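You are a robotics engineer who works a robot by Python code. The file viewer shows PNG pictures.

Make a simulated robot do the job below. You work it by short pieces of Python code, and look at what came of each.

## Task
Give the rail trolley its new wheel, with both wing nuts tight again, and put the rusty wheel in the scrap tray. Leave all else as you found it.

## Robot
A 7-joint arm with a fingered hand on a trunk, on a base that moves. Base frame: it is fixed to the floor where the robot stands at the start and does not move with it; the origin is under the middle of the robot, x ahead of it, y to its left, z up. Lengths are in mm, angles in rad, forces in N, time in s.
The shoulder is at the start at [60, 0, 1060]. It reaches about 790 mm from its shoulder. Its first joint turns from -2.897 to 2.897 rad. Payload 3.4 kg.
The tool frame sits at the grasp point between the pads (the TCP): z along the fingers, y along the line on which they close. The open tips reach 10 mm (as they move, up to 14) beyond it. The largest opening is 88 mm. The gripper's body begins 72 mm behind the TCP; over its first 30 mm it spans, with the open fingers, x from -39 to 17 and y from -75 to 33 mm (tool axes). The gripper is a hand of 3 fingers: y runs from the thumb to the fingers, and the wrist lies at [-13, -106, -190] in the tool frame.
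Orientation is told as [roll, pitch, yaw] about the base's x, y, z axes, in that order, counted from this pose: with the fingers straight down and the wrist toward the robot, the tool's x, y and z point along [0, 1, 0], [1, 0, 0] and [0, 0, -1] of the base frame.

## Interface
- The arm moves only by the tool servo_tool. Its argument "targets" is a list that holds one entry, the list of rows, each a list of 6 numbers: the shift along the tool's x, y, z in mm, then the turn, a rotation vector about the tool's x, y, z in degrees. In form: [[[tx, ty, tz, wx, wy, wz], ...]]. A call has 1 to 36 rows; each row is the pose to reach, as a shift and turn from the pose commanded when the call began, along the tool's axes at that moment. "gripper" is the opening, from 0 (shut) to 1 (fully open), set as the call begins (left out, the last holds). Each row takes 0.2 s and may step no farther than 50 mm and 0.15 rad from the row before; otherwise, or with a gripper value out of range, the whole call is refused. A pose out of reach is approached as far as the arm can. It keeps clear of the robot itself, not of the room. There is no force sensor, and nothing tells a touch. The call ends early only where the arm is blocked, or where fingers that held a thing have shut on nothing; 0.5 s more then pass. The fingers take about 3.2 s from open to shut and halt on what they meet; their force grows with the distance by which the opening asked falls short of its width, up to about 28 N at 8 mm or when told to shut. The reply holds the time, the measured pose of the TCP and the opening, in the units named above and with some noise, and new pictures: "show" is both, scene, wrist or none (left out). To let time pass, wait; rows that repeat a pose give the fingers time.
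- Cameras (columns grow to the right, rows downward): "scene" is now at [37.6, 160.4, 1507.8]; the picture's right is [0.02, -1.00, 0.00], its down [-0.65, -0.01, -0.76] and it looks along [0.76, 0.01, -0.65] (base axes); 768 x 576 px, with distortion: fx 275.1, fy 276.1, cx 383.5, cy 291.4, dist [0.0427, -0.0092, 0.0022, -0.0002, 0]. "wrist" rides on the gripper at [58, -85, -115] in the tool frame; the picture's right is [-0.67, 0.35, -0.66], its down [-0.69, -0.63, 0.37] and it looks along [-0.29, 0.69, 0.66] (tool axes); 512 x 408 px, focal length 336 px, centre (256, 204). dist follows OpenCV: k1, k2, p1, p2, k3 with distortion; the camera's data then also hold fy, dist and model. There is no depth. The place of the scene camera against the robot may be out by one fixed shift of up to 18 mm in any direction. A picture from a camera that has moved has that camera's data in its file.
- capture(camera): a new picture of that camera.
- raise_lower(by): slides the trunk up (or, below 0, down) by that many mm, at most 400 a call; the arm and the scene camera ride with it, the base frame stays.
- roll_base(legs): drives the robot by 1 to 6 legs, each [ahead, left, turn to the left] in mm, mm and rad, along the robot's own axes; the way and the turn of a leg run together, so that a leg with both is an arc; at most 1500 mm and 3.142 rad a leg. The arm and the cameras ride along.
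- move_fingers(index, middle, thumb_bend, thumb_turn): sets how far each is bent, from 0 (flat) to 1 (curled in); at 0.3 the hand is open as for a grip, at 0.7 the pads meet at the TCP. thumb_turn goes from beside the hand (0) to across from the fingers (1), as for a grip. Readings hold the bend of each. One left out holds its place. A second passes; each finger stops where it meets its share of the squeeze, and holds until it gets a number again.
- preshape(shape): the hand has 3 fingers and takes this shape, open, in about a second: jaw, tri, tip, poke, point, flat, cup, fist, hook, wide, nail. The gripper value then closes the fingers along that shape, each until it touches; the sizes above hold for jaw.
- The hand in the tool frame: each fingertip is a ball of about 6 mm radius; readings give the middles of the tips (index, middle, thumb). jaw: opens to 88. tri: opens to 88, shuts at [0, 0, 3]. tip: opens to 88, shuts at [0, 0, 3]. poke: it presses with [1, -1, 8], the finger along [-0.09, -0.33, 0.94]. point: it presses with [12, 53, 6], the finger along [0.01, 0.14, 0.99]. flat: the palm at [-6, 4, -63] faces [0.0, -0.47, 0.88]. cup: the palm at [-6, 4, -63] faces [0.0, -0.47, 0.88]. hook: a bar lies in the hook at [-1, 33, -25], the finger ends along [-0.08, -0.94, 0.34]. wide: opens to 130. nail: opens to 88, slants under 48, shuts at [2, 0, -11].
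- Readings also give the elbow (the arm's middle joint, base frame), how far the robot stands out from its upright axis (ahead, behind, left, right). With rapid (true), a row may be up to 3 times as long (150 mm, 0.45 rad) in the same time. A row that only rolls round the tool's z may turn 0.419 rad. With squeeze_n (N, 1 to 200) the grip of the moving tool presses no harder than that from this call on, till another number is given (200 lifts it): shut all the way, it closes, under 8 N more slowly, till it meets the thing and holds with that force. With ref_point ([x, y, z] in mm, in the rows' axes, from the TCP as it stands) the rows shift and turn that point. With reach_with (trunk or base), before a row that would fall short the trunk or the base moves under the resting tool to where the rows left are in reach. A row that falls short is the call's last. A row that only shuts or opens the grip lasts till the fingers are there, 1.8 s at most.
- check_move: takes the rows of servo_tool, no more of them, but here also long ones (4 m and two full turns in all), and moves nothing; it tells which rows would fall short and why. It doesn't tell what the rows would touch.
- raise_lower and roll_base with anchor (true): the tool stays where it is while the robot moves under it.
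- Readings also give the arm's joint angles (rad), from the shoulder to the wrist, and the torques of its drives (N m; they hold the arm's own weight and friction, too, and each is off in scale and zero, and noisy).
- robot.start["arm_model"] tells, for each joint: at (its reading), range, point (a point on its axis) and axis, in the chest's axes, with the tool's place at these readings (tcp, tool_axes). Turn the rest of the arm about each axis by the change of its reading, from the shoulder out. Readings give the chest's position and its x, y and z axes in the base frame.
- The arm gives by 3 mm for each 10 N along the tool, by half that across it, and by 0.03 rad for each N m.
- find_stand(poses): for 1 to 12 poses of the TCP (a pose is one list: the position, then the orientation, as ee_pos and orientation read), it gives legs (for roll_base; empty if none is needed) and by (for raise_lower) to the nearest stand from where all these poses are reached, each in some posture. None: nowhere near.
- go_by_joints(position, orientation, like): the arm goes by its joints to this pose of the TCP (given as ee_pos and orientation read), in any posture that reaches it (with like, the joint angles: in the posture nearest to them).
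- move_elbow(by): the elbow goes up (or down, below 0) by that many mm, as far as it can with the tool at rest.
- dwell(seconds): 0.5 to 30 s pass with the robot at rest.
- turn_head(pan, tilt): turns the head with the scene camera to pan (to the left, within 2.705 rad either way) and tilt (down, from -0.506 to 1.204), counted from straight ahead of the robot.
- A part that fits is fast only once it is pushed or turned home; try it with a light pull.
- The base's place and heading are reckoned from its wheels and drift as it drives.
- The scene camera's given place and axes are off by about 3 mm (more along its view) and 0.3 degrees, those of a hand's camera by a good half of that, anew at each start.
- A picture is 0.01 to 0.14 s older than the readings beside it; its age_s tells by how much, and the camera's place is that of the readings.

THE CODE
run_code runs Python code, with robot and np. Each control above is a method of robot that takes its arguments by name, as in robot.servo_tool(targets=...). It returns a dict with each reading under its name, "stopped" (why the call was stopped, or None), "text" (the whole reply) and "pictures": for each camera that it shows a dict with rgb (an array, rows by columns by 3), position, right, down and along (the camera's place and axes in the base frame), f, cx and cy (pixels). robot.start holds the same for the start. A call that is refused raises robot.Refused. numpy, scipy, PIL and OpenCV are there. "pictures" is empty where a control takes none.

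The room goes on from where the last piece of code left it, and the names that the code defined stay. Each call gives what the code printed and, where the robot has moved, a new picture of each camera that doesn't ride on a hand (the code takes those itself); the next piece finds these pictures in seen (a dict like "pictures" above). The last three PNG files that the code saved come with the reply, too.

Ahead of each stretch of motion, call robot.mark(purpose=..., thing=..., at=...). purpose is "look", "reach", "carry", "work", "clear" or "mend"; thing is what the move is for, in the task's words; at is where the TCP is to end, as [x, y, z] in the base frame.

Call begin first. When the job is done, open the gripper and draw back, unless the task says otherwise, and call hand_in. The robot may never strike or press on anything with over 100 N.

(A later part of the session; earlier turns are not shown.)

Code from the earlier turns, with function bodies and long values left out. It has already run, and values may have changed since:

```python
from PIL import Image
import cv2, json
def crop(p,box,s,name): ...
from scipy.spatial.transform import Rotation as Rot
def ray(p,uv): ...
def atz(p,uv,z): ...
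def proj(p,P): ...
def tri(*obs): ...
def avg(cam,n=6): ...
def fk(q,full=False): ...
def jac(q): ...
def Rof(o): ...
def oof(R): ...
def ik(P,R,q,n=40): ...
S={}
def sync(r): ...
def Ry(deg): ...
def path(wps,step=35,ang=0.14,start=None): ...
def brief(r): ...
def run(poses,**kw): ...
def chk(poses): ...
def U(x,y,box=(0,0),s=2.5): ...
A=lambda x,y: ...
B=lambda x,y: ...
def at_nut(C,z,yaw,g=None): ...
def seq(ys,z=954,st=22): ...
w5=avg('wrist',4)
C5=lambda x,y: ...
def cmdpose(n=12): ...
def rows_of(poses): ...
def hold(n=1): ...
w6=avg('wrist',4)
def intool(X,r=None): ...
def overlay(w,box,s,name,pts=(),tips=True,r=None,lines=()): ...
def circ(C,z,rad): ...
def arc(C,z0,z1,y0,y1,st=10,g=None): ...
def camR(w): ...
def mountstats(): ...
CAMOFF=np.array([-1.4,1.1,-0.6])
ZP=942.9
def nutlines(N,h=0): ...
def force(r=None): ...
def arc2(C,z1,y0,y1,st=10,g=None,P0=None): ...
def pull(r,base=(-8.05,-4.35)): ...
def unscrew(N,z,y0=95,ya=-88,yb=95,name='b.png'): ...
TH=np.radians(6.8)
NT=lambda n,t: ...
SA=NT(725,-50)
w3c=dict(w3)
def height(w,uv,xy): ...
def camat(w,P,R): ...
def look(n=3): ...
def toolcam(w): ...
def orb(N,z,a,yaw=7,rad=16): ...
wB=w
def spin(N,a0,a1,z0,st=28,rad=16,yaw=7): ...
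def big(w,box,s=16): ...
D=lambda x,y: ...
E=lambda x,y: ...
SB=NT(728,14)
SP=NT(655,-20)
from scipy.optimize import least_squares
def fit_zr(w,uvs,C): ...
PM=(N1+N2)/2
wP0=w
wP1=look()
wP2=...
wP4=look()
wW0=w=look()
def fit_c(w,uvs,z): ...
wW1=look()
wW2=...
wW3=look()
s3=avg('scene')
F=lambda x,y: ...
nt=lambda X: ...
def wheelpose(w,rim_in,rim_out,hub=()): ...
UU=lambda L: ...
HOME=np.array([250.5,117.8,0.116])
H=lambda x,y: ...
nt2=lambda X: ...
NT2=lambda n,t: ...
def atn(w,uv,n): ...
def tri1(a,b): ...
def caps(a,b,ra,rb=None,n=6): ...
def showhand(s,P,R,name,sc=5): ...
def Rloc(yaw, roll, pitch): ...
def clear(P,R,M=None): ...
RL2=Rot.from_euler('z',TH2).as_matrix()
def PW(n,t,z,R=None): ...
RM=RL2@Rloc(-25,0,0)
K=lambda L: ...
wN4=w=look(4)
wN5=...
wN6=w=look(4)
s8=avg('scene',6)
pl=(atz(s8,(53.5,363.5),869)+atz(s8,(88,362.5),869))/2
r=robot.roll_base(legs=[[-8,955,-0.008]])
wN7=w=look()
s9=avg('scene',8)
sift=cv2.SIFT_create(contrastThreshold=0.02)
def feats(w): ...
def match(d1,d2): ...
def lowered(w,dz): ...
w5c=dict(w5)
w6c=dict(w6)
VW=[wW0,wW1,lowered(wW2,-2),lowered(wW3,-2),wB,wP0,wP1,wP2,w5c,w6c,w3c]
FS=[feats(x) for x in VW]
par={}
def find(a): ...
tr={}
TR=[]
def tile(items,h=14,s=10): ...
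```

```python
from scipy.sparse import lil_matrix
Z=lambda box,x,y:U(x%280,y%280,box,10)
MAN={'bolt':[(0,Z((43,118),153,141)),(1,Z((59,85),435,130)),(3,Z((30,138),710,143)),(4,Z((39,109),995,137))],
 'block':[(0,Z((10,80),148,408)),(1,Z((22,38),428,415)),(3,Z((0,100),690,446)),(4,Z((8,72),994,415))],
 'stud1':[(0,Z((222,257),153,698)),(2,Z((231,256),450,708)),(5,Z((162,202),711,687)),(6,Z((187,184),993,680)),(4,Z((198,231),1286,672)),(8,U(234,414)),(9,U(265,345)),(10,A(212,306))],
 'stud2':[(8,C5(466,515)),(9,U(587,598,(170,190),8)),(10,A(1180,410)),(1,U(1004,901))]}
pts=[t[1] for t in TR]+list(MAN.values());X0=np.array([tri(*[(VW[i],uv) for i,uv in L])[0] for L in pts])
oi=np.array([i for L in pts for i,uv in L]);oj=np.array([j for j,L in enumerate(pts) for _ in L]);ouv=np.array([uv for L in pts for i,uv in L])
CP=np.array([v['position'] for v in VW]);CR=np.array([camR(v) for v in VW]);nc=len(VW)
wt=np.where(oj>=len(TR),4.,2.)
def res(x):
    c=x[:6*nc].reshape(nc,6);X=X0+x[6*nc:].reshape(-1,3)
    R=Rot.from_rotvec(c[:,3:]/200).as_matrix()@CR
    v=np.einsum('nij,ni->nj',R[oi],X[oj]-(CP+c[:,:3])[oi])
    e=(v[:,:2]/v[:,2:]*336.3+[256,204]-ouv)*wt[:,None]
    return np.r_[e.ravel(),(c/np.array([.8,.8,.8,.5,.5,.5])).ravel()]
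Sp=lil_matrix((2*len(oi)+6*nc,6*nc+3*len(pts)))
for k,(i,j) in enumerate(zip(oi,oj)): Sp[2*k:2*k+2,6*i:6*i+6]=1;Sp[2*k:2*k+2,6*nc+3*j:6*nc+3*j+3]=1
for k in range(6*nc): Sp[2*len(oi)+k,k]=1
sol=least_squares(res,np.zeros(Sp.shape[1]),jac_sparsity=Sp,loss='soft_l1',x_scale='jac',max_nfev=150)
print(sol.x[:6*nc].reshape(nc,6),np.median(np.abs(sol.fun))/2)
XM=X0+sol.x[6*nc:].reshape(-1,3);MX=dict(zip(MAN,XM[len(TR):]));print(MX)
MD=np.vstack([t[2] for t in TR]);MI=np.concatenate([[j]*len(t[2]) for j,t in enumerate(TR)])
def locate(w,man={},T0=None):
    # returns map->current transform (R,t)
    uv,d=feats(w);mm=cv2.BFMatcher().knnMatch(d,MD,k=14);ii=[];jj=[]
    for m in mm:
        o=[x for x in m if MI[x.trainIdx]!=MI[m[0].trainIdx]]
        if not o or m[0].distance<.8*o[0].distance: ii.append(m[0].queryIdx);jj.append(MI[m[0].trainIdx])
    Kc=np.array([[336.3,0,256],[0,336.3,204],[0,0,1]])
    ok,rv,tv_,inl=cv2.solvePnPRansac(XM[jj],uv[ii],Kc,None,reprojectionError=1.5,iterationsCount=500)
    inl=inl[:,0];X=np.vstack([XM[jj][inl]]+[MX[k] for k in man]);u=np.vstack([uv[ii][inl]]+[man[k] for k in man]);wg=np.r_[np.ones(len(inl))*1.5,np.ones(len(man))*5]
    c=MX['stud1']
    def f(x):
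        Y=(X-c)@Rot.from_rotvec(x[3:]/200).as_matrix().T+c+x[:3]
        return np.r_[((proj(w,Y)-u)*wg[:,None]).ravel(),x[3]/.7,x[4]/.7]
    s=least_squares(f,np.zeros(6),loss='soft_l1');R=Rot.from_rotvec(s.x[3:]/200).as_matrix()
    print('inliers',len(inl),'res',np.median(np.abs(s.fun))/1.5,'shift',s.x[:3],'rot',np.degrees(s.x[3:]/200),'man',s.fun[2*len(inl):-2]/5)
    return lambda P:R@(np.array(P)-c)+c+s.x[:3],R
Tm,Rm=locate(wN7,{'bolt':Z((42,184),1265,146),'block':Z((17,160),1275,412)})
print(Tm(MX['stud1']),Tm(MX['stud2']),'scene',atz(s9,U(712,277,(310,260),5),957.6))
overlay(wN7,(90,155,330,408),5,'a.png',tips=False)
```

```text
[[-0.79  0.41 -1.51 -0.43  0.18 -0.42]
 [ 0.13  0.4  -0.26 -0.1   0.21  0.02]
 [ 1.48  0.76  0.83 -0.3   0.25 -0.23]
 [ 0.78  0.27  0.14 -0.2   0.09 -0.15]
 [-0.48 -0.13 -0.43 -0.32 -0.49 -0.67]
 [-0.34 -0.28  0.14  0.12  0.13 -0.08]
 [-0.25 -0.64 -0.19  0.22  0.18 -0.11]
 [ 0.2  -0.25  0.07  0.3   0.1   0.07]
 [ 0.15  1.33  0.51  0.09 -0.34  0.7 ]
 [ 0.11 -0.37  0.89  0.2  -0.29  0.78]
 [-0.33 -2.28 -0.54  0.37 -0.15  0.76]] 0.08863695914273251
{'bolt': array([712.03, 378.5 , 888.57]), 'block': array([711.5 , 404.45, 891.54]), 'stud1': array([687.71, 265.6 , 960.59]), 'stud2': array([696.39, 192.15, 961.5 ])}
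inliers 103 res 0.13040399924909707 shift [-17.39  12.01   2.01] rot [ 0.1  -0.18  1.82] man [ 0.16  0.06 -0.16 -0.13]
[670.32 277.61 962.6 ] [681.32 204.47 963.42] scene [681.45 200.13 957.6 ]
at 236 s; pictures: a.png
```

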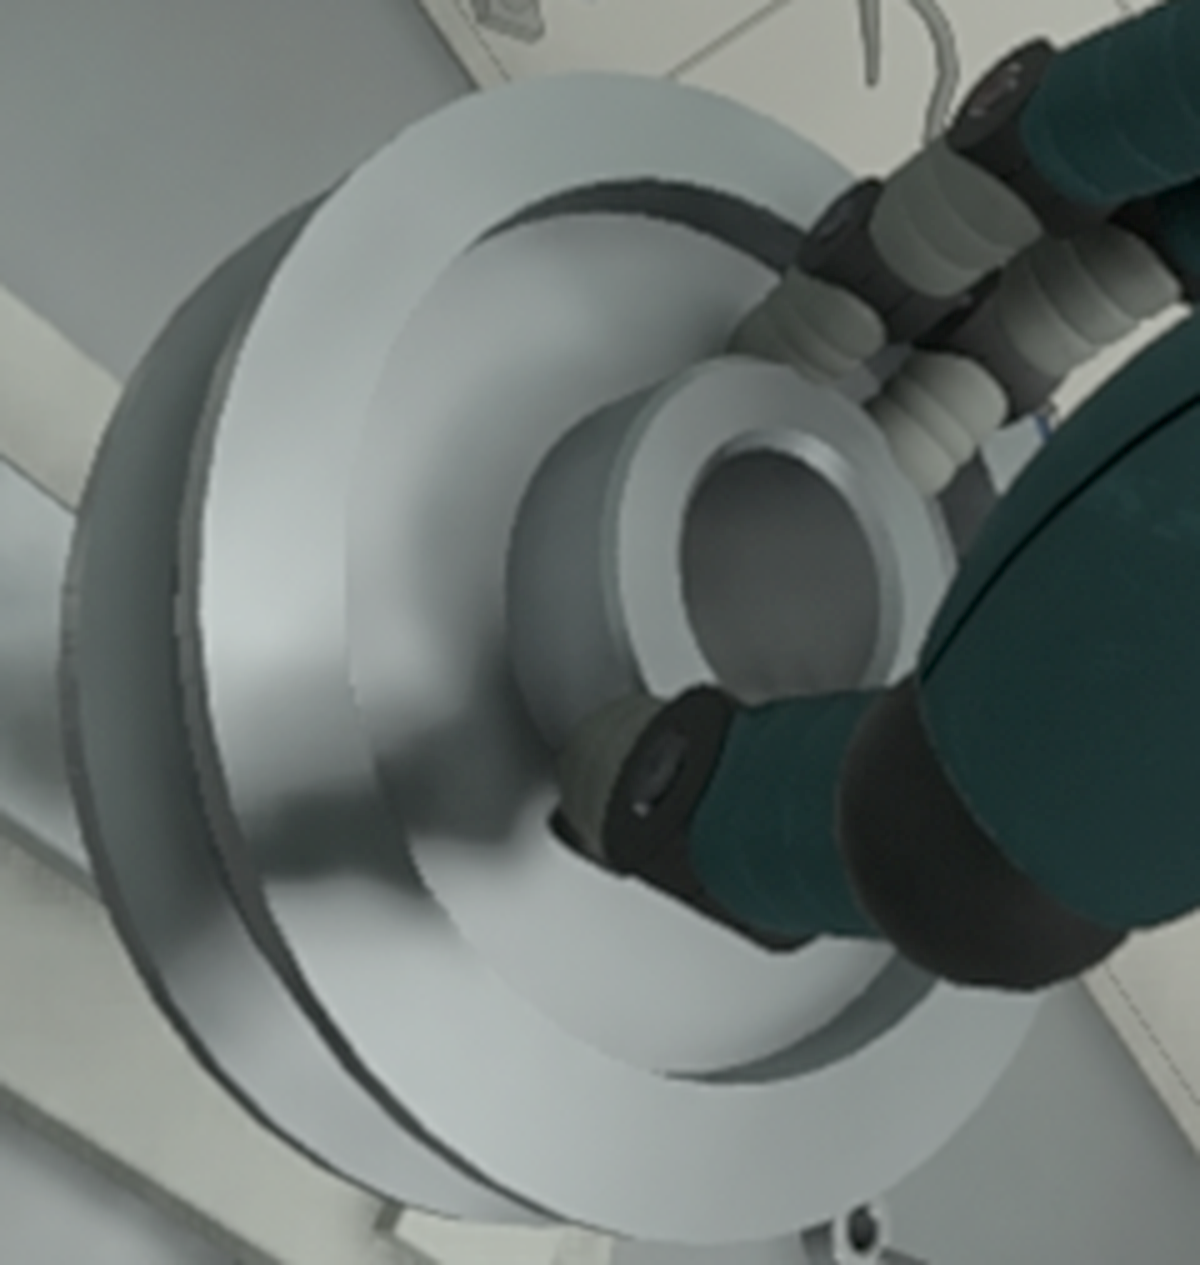

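```python
j1=len(TR)+2
def res2(x):
    X=X0+x[6*nc:].reshape(-1,3)
    return np.r_[res(x),np.repeat((X[j1:j1+2,2]-957.6)*2,10)]
from scipy.sparse import vstack as spv
ex=lil_matrix((20,Sp.shape[1]));ex[:10,6*nc+3*j1+2]=1;ex[10:,6*nc+3*j1+5]=1
cm=CP.mean(0);k=(cm[2]-957.6)/(cm[2]-961.0);x0=sol.x.copy()
cc=x0[:6*nc].reshape(nc,6);cc[:,:3]=cm+(CP+cc[:,:3]-cm)*k-CP;x0[6*nc:]=(cm+(XM-cm)*k-X0).ravel()
sol2=least_squares(res2,x0,jac_sparsity=spv([Sp,ex]),loss='soft_l1',x_scale='jac',max_nfev=200)
print(sol2.x[:6*nc].reshape(nc,6),sol.cost,sol2.cost)
XM=X0+sol2.x[6*nc:].reshape(-1,3);MX=dict(zip(MAN,XM[len(TR):]));print(MX)
Tm,Rm=locate(wN7,{'bolt':Z((42,184),1265,146),'block':Z((17,160),1275,412)})
print(Tm(MX['stud1']),Tm(MX['stud2']))
overlay(wN4,(90,155,330,408),5,'a.png',tips=False)
```

```text
[[-0.95  0.92 -1.87 -0.34  0.29 -0.36]
 [-0.04  1.18 -1.96 -0.05  0.06 -0.06]
 [ 1.39  1.27  0.27 -0.21  0.39 -0.15]
 [ 0.66  0.81  0.24 -0.13  0.14 -0.1 ]
 [-0.97  0.13 -0.42 -0.26 -0.4  -0.63]
 [-0.37 -0.55 -0.27  0.17  0.25 -0.1 ]
 [-0.27 -0.92 -1.03  0.27  0.33 -0.13]
 [ 0.19 -0.5  -0.04  0.34  0.2   0.05]
 [ 0.22  0.31  0.3   0.1  -0.27  0.59]
 [ 0.19 -1.42  0.21  0.22 -0.22  0.67]
 [ 0.07 -2.39  0.27  0.35 -0.5   0.85]] 568.1581977793464 573.8388424418285
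{'bolt': array([714.58, 380.72, 883.49]), 'block': array([714.09, 407.34, 886.44]), 'stud1': array([689.49, 265.12, 957.57]), 'stud2': array([698.85, 189.77, 957.69])}
inliers 91 res 0.13051989903271988 shift [-16.59  11.11   0.  ] rot [ 0.05 -0.23  1.8 ] man [ 0.18  0.05 -0.11 -0.12]
[672.9  276.23 957.57] [684.63 201.21 957.67]
at 236 s; pictures: a.png
```

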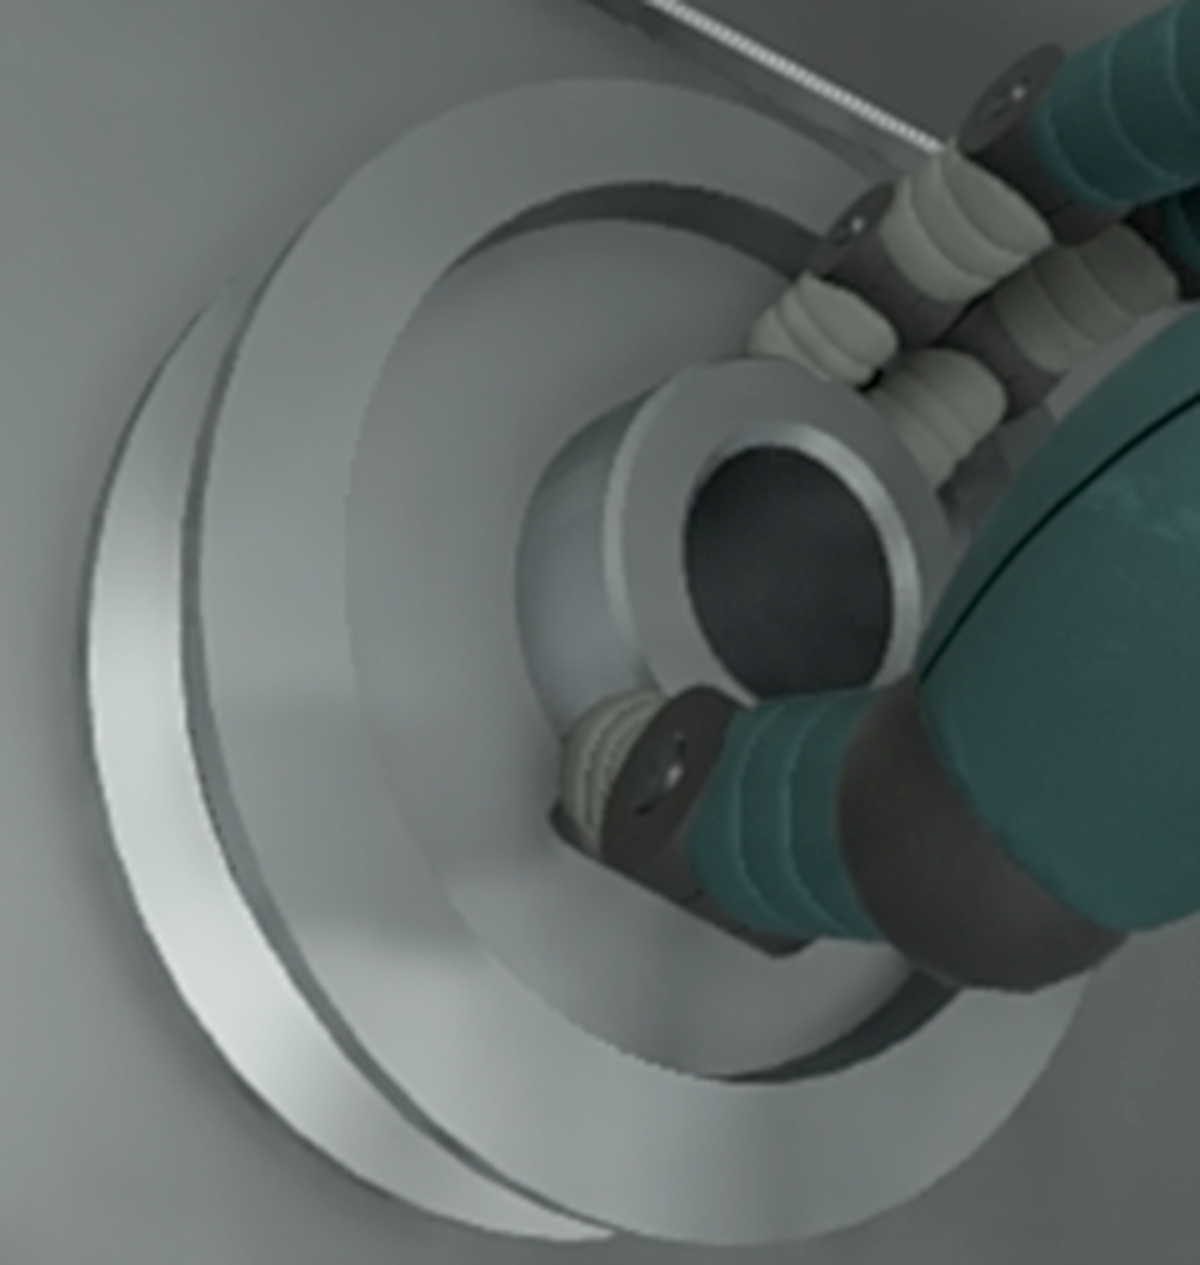

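```python
Q=lambda L:[U(x,y,(90,155),5) for x,y in L]
E4=dict(out=Q([(200,580),(228,380),(305,225),(440,110),(610,76),(760,103),(870,155),(232,830),(340,1030),(480,1170),(730,1245),(900,1200),(1040,1060)]),
 inn=Q([(346,570),(380,380),(480,245),(640,180),(760,205),(815,240),(385,780),(490,960),(620,1056),(760,1084),(880,1055),(950,1000)]),
 low=Q([(86,660),(110,480),(200,320),(125,870),(240,1080),(400,1200),(560,1242)]),
 foot=Q([(515,590),(540,470),(600,415),(535,690)]),
 bore=Q([(780,447),(850,490),(892,600),(878,675)]),
 ch=Q([(683,560),(705,470),(790,424),(870,470),(919,600),(705,650)]))
E7=dict(out=Q([(199,600),(228,380),(325,200),(450,105),(600,71),(750,110),(840,170),(235,830),(330,1020),(470,1160),(700,1242),(880,1190),(1010,1050)]),
 inn=Q([(346,570),(383,375),(480,238),(630,177),(740,200),(795,228),(380,780),(470,950),(600,1050),(735,1083),(860,1050),(925,990)]),
 low=Q([(75,660),(97,480),(195,305),(112,870),(215,1060),(370,1190),(520,1222)]),
 foot=Q([(505,600),(530,478),(600,410),(520,690)]),
 bore=Q([(775,448),(842,492),(880,600),(868,675)]),
 ch=Q([(679,560),(701,470),(780,427),(858,470),(905,600),(697,650)]))
def wres(t,E,x,dims):
    R=Rot.from_rotvec([x[3]/57.3,x[4]/57.3,0]).as_matrix();out=[]
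    for k,(rad,dz) in zip(E,dims):
        for uv in E[k]:
            o,v=ray(t,uv);o=R.T@(o-x[:3]);v=R.T@v;X=o+v*(dz-o[2])/v[2];out.append(np.linalg.norm(X[:2])-rad)
    return np.array(out)
tc=toolcam(wN4)
D0=np.array([[52.3,0],[41.4,0],[52.3,27],[21.5,8],[12.3,-4.5],[13.8,-6]])
def f(x):
    dims=np.vstack([D0[0],x[8:].reshape(-1,2)])
    return np.r_[wres(tc,E4,np.r_[x[:3],0,0],dims),wres(tc,E7,x[3:8],dims),((dims-D0)*.1).ravel()]
s=least_squares(f,np.r_[np.zeros(8),D0[1:].ravel()]);print(s.x[:3],s.x[3:8],s.x[8:].reshape(-1,2),np.std(s.fun))
DIM=np.vstack([D0[0],s.x[8:].reshape(-1,2)]);WP=s.x[3:8]
for E_ in (E4,E7): print(least_squares(lambda x:wres(tc,E_,x,DIM),np.zeros(5)).x)
```

```text
[-2.97  0.17  2.4 ] [-3.    0.39  4.61  0.08  3.69] [[40.83  0.45]
 [51.88 23.07]
 [20.96  8.14]
 [12.31 -5.29]
 [13.91 -7.1 ]] 0.4058759244275871
[-3.3   0.13  2.76 -1.24  1.  ]
[-3.    0.39  4.61  0.08  3.69]
at 236 s; pictures: none, as the robot has not moved
```

```python
A1=Tm(MX['stud1'])[:2];A2=Tm(MX['stud2'])[:2];YW=8.8
Rt=Rot.from_rotvec(np.radians([0.5,3.3,0])).as_matrix();gb=np.array([-3.0,0.4,4.5])+Rt@[0,0,36];print(gb)
def wh(C,zb):
    R=Ry(YW)@Rt.T;return (np.r_[C,zb]-R@gb,R)
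robot.mark(purpose='carry',thing='new wheel',at=[*map(float,A1),930])
r=run(path([(*wh(A1,985),14),(*wh(A1,965),8),(*wh(A1,943),6)]))
wI0=w=look(5)
def manpts(w,Tm,names=('bolt','block')):
    return {k:proj(w,Tm(MX[k]))[0] for k in names}
T1,_=locate(w);print(T1(MX['stud1']))
mp=manpts(w,T1)
Image.fromarray(tile([(w,(mp[k]+.5)*2.5) for k in mp])).save('b.png')
overlay(w,(90,155,330,408),5,'a.png',tips=False)
sI=avg('scene',6);overlay(sI,(370,260,470,360),9,'c.png',tips=False)
```

```text
[-0.93  0.09 40.44]
t 238.4 pos [671.5, 278.9, 982.5] yaw 8.9 err [-0.47 -0.48 -0.82] [-0.26  0.41  0.12] open 29.7 stop None
   tips [[6.0, 22.1, 4.2], [-8.6, 23.8, 3.0], [-0.4, -23.5, 1.5]] q [0.436, -0.272, 0.637, 2.044, -0.03, 0.691, 0.218] tau [-0.03, -4.82, -1.43, -8.51, -0.26, -1.45, 0.11]
inliers 178 res 0.10646042096061592 shift [-16.64  12.2    0.9 ] rot [ 0.22 -0.18  1.78] man []
[672.85 277.32 958.47]
(29, 123) (-3, 84)
at 238 s; pictures: scene, b.png, a.png, c.png
```

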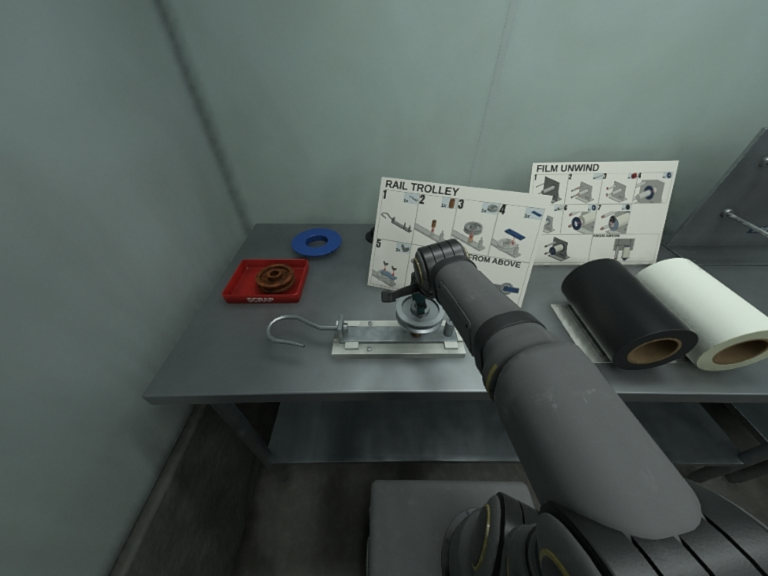

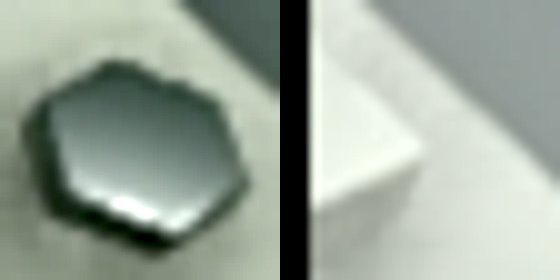

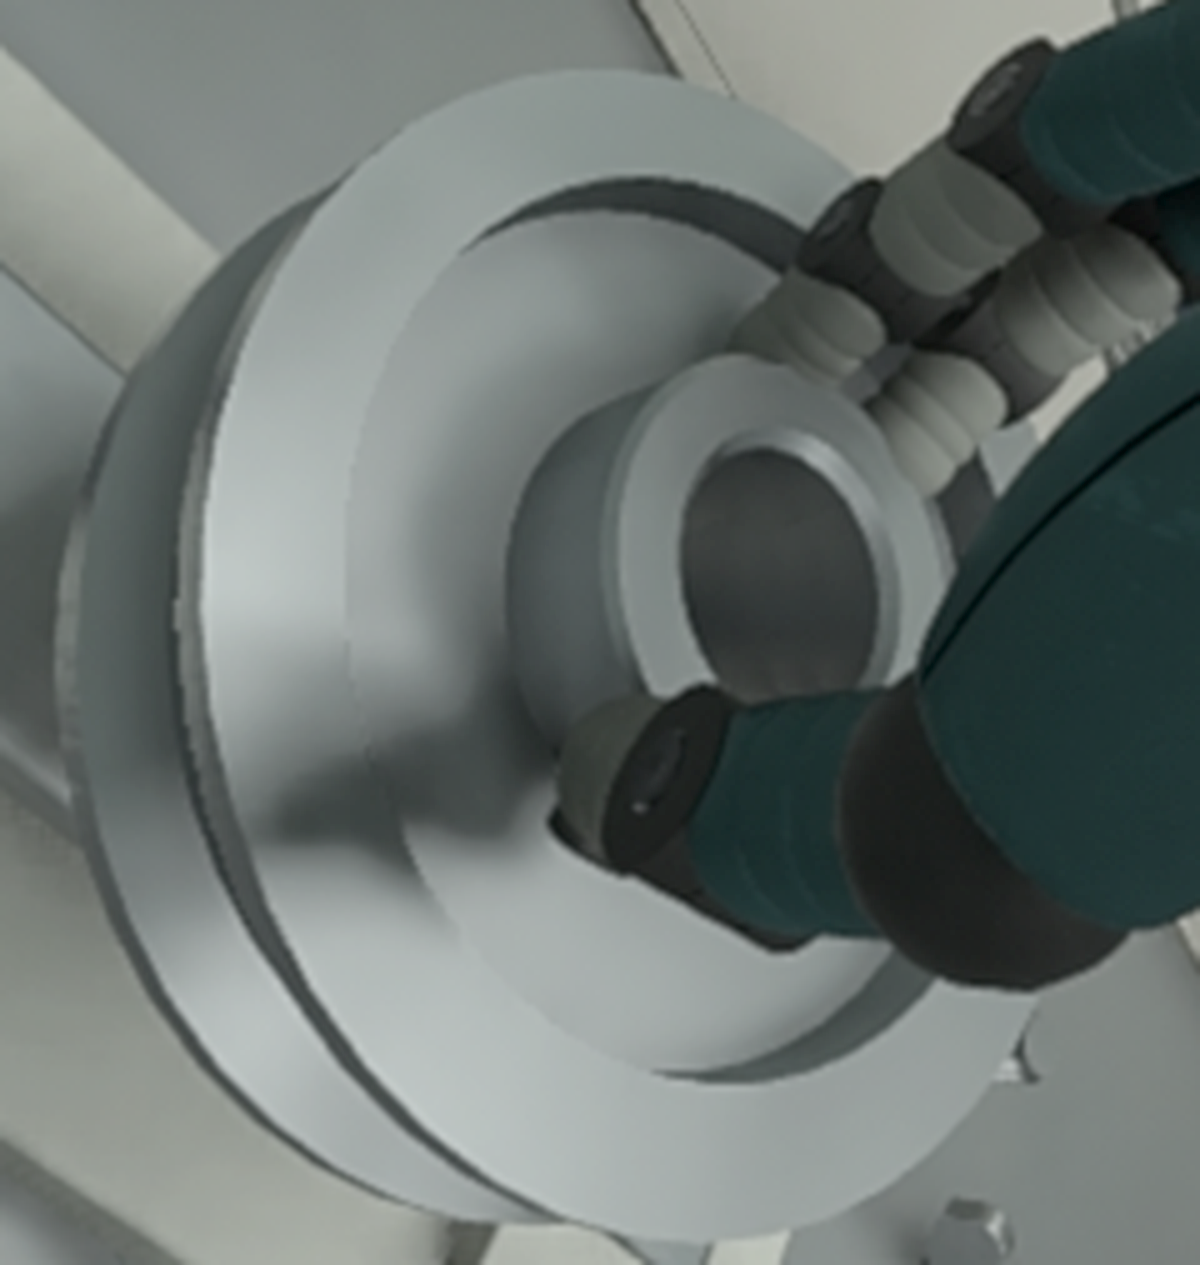

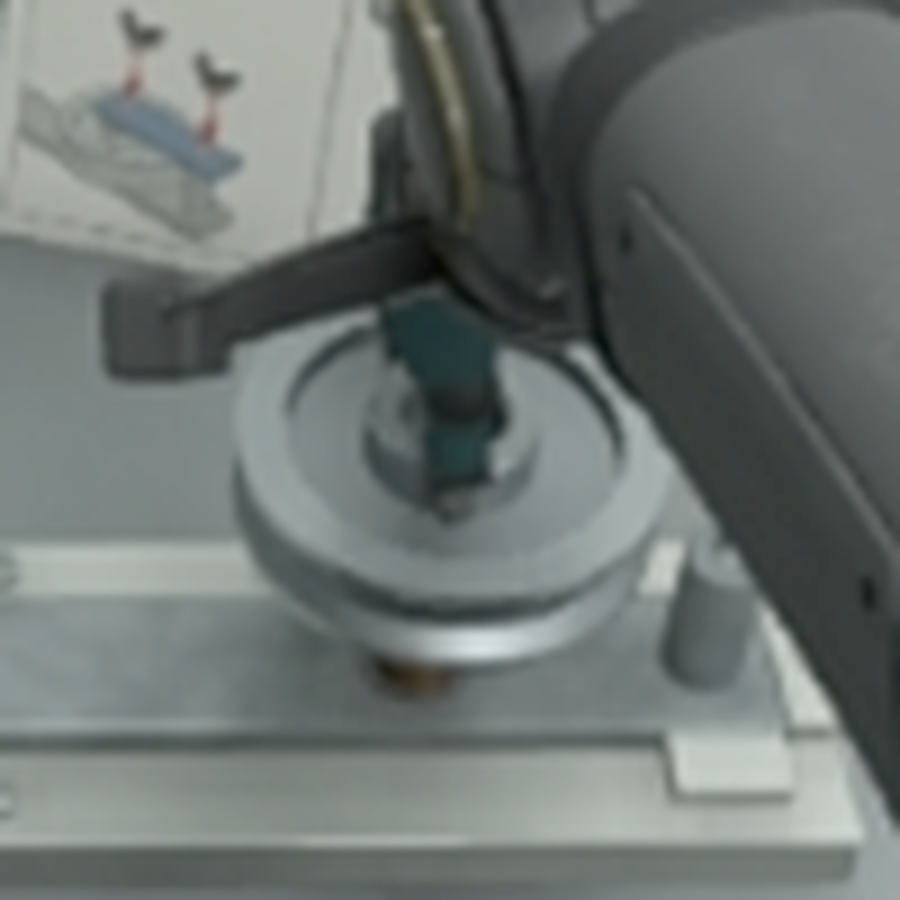

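```python
T1,_=locate(w,{'bolt':Z((29,123),146,147),'block':Z((-3,84),423,153)});print(T1(MX['stud1']))
A1=T1(MX['stud1'])[:2]-[0,0.15]
tau0=np.array(r['joint torques'])
r=run(path([(*wh(A1,939),2),(*wh(A1,928),2)]))
print(np.array(r['joint torques'])-tau0)
w=look(4);overlay(w,(90,155,330,408),4,'a.png',tips=False)
```

```text
inliers 178 res 0.10103339793404587 shift [-16.63  12.     0.51] rot [ 0.24 -0.28  1.84] man [-0.01  0.29  0.07 -0.33]
[672.86 277.12 958.08]
t 240.6 pos [671.9, 278.9, 967.8] yaw 8.9 err [-0.03 -1.22 -0.52] [-0.28  0.52  0.12] open 29.2 stop None
   tips [[3.8, 22.8, 3.6], [-8.8, 22.9, 4.4], [1.1, -22.8, 3.2]] q [0.443, -0.257, 0.656, 2.079, -0.052, 0.644, 0.244] tau [0.33, -5.01, -1.51, -8.39, -0.28, -1.49, 0.06]
[ 0.36 -0.19 -0.08  0.12 -0.02 -0.04 -0.05]
at 241 s; pictures: scene, a.png
```

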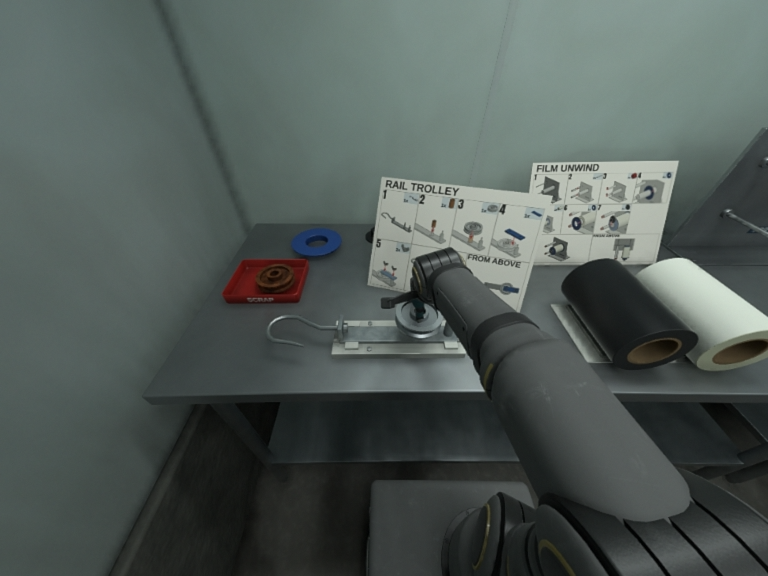

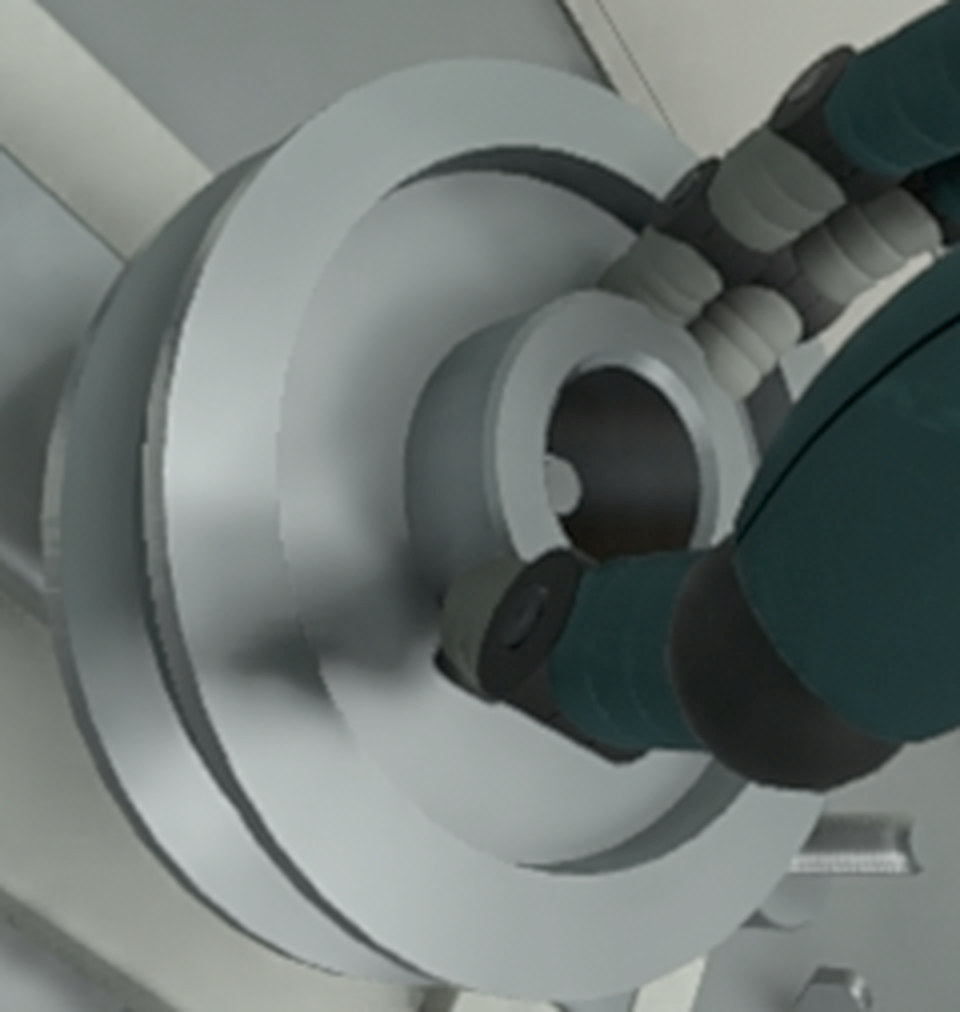

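```python
r=run(path([(*wh(A1,896),3.5),(*wh(A1,887.5),2)]))
print(np.array(r['joint torques'])-tau0)
wI2=w=look(4);overlay(w,(0,0,512,408),2.5,'a.png',tips=False)
```

```text
t 244.0 pos [670.8, 279.4, 931.2] yaw 8.9 err [-1.13 -0.72  3.38] [-0.24  0.29  0.12] open 29.1 stop None
   tips [[3.8, 22.8, 3.6], [-8.8, 22.9, 4.4], [-1.3, -22.9, 3.0]] q [0.473, -0.215, 0.714, 2.168, -0.127, 0.52, 0.332] tau [1.11, -2.56, -1.26, -5.11, -0.42, -0.3, 0.0]
[ 1.14  2.26  0.17  3.4  -0.16  1.15 -0.11]
at 244 s; pictures: scene, a.png
```

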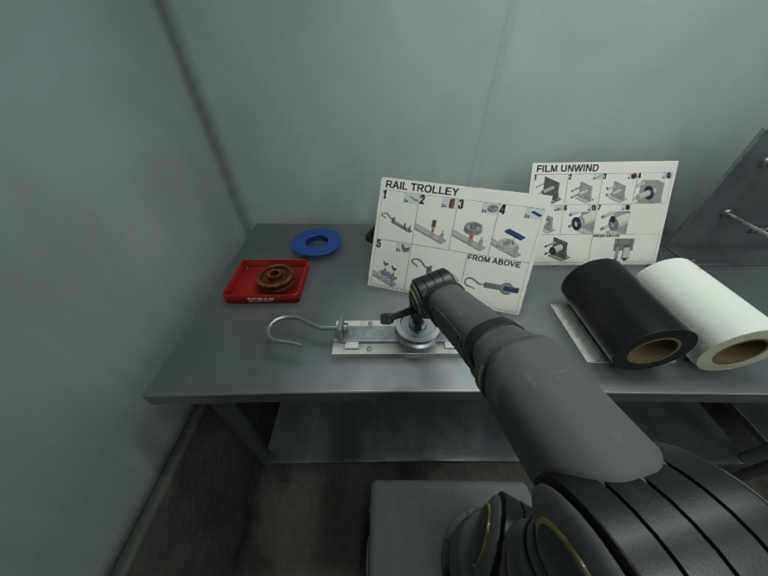

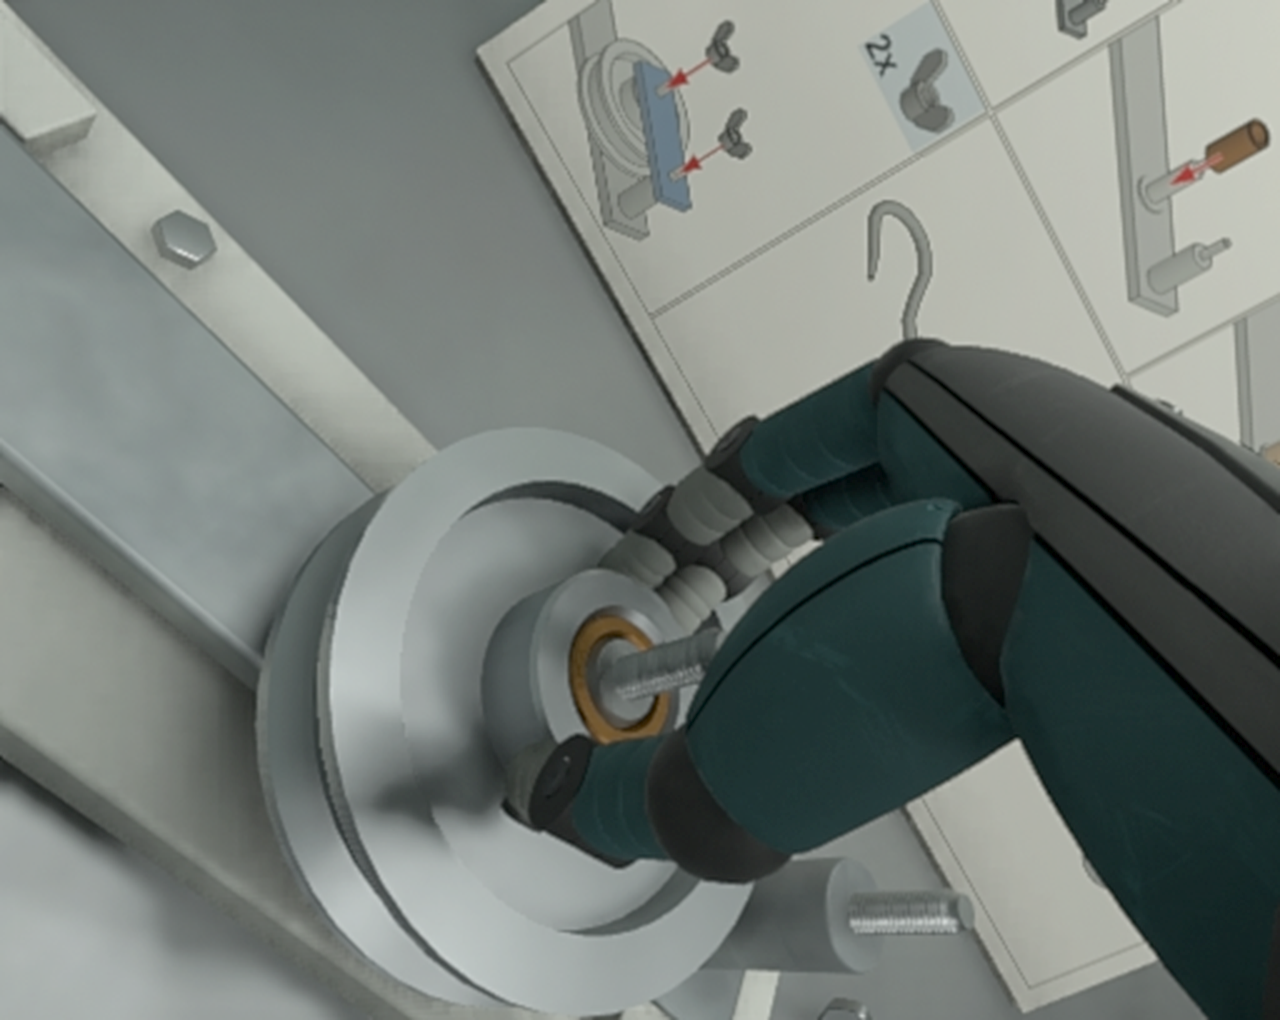

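```python
robot.mark(purpose='clear',thing='new wheel',at=[*map(float,A1),972])
r=run(hold(1)+path([(*at_nut(A1,972,YW),11)]),gripper=0.56)
wI3=w=look(4);T2,R2=locate(w)
print(T2(MX['stud1']),T2(MX['stud2']))
Image.fromarray(np.hstack([big(wW0,(150,225,260,335),6),big(wI3,(145,228,255,338),6)])).save('a.png')
TH=TH+np.radians(1.8);nv=np.array([np.cos(TH),np.sin(TH)]);tv=np.array([-np.sin(TH),np.cos(TH)])
Rz=Rot.from_euler('z',1.8,degrees=True).as_matrix()[:2,:2];A1=T2(MX['stud1'])[:2];A2=T2(MX['stud2'])[:2]
mv=lambda X:Rz@(X-MX['stud1'][:2])+A1
SPn,SAn,SBn=mv(SP),mv(SA),mv(SB)
print(SPn,SAn,SBn);chk([at_nut(SPn,900,YW),at_nut(SPn,868,YW)])
robot.mark(purpose='reach',thing='blue plate of the trolley',at=[*map(float,SPn),870])
r=run(path([(*at_nut(A1-25*tv,986,YW),20),(*at_nut(A2-40*tv-25*nv,984,YW),35),(*at_nut(SPn+15*tv+8*nv,945,YW),33),(*at_nut(SPn,895,YW),20)]))
wP5=w=look(4);overlay(w,(0,0,512,408),2.5,'b.png',tips=False)
```

```text
t 246.6 pos [670.9, 276.9, 971.3] yaw 9.0 err [-1.76 -1.36 -0.7 ] [-0.02  0.11  0.2 ] open 50.9 stop None
   tips [[5.7, 31.1, 4.2], [-9.5, 31.2, 3.3], [0.0, -31.7, 3.3]] q [0.4, -0.257, 0.578, 2.08, 0.04, 0.642, 0.171] tau [-0.17, -2.99, -1.04, -5.15, 0.05, -0.37, -0.02]
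inliers 203 res 0.08855746848291801 shift [-16.39  11.62   0.3 ] rot [ 0.   -0.1   1.75] man []
[673.09 276.74 957.87] [684.76 201.71 958.  ]
[642.9   68.27] [716.6   49.07] [710.  112.8]
every row is in reach
fingertips at the last pose, as now bent (base frame): [[672.0, 79.0, 864.0], [674.0, 65.0, 864.0], [610.0, 64.0, 865.0]]
t 250.3 pos [642.4, 70.5, 896.3] yaw 9.0 err [-0.3   0.95  1.3 ] [-0.02  0.11  0.2 ] open 50.9 stop None
   tips [[5.7, 31.1, 4.2], [-9.5, 31.2, 3.3], [0.0, -31.7, 3.3]] q [0.278, -0.25, -0.23, 2.37, 0.541, 0.508, -0.939] tau [-0.2, -2.89, 0.46, -4.57, 0.25, -0.31, 0.02]
at 250 s; pictures: scene, a.png, b.png
```

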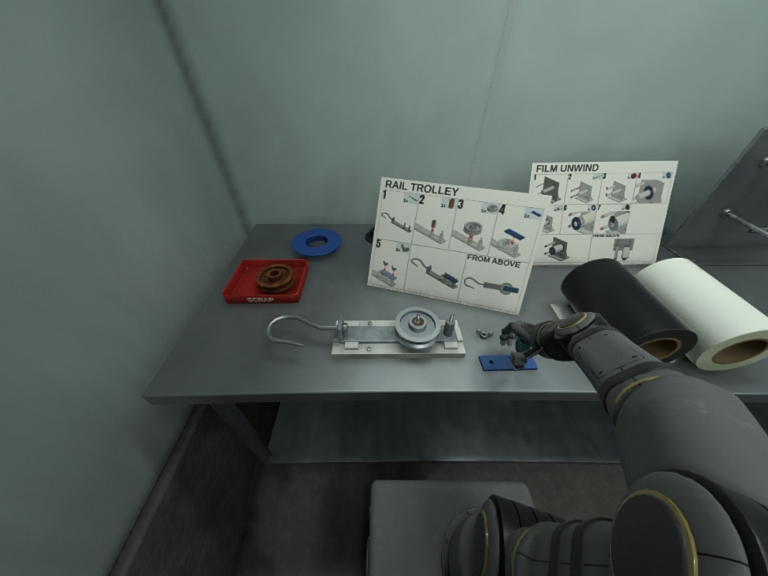

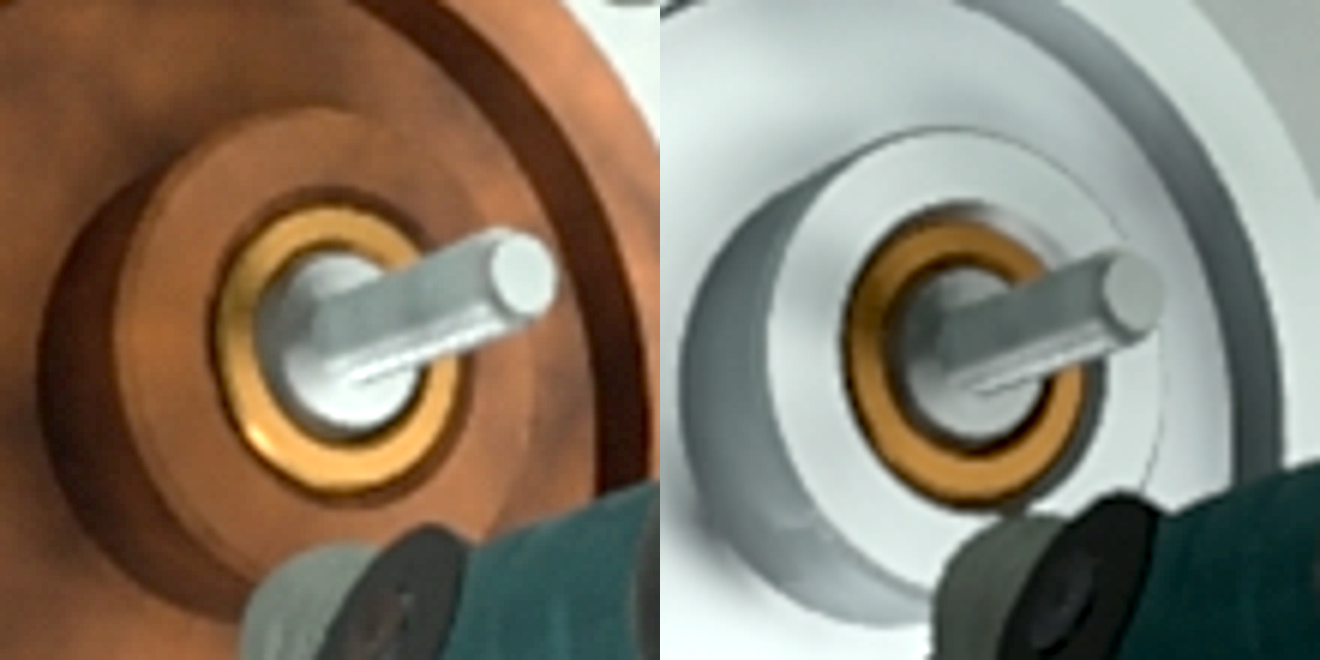

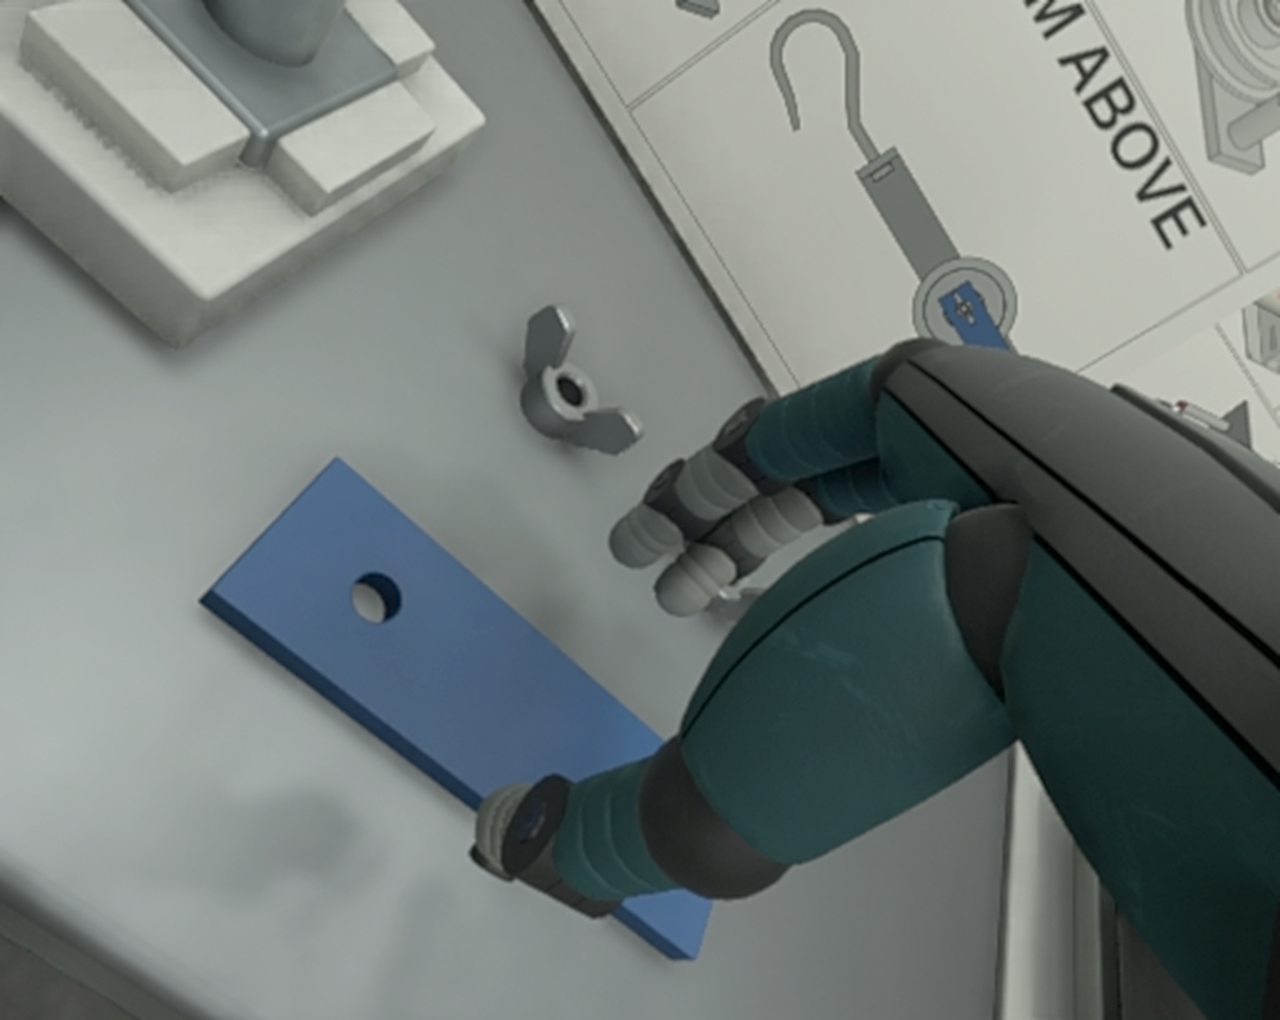

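```python
old=np.array([atz(wP4,U(*u,s=2),869) for u in [(305,471),(274,360),(173,465),(561,760)]]);new=np.array([atz(wP5,U(*u),869) for u in [(376,597),(337,456),(211,590),(697,958)]])
print(np.array([mv(x[:2]) for x in old])-new[:,:2])
cp=(new[1,:2]+new[3,:2])/2;d=new[2,:2]-new[3,:2];ypl=np.degrees(np.arctan2(-d[0],d[1]));print(cp,SPn,ypl)
ref=np.array([atz(wP0,U(*u),ZP) for u in [(236,551),(363,425),(711,936)]]);d=ref[0,:2]-ref[2,:2];print((ref[1]+ref[2])/2,PM,np.degrees(np.arctan2(-d[0],d[1])))
cp=(cp+SPn)/2
r=run(path([(*at_nut(cp,876,YW),8),(*at_nut(cp,869.0,YW),3.5)]),gripper=0.5)
r=run(hold(1),gripper=0,squeeze_n=12)
wP6=w=look(4);overlay(w,(0,0,512,408),2.5,'a.png',tips=False)
if r['opening']>26:
    robot.mark(purpose='carry',thing='blue plate of the trolley',at=[*map(float,(A1+A2)/2),942])
    r=run(path([(*at_nut(cp,885,YW),6)]))
    wP7=w=look(4);overlay(w,(0,0,512,408),2.5,'b.png',tips=False)
```

```text
[[ 1.96  0.52]
 [ 1.86  0.38]
 [ 1.61  0.66]
 [ 1.98 -0.17]]
[640.83  66.91] [642.9   68.27] 10.721992790062798
[694.56 229.31 942.9 ] [693.68 227.82] 7.837152608934784
t 251.7 pos [640.8, 68.3, 870.6] yaw 9.0 err [-0.87 -0.57  1.6 ] [0.  0.  0.2] open 43.6 stop None
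   tips [[5.1, 27.9, 3.6], [-8.4, 28.0, 3.2], [-0.4, -28.5, 2.6]] q [0.229, -0.201, -0.288, 2.417, 0.658, 0.433, -1.079] tau [-0.41, -3.01, 0.13, -3.26, 0.09, -0.16, -0.03]
t 253.1 pos [640.8, 68.4, 870.4] yaw 8.9 err [-0.87 -0.47  1.4 ] [0.11 0.02 0.14] open 30.4 stop None
   tips [[6.2, 20.2, 2.8], [-9.0, 21.6, 2.4], [0.1, -23.1, 3.0]] q [0.229, -0.201, -0.288, 2.417, 0.656, 0.433, -1.075] tau [0.59, -1.93, 0.44, -3.39, -0.09, 0.01, 0.03]
t 254.4 pos [641.5, 69.4, 885.6] yaw 9.0 err [-0.17  0.53  0.6 ] [-0.02  0.11  0.2 ] open 29.8 stop None
   tips [[5.3, 19.3, 3.7], [-10.5, 20.8, 2.6], [0.1, -23.1, 3.0]] q [0.257, -0.234, -0.255, 2.391, 0.581, 0.476, -0.99] tau [-0.02, -4.04, 0.16, -5.0, 0.35, -0.28, 0.04]
at 254 s; pictures: scene, a.png, b.png
```

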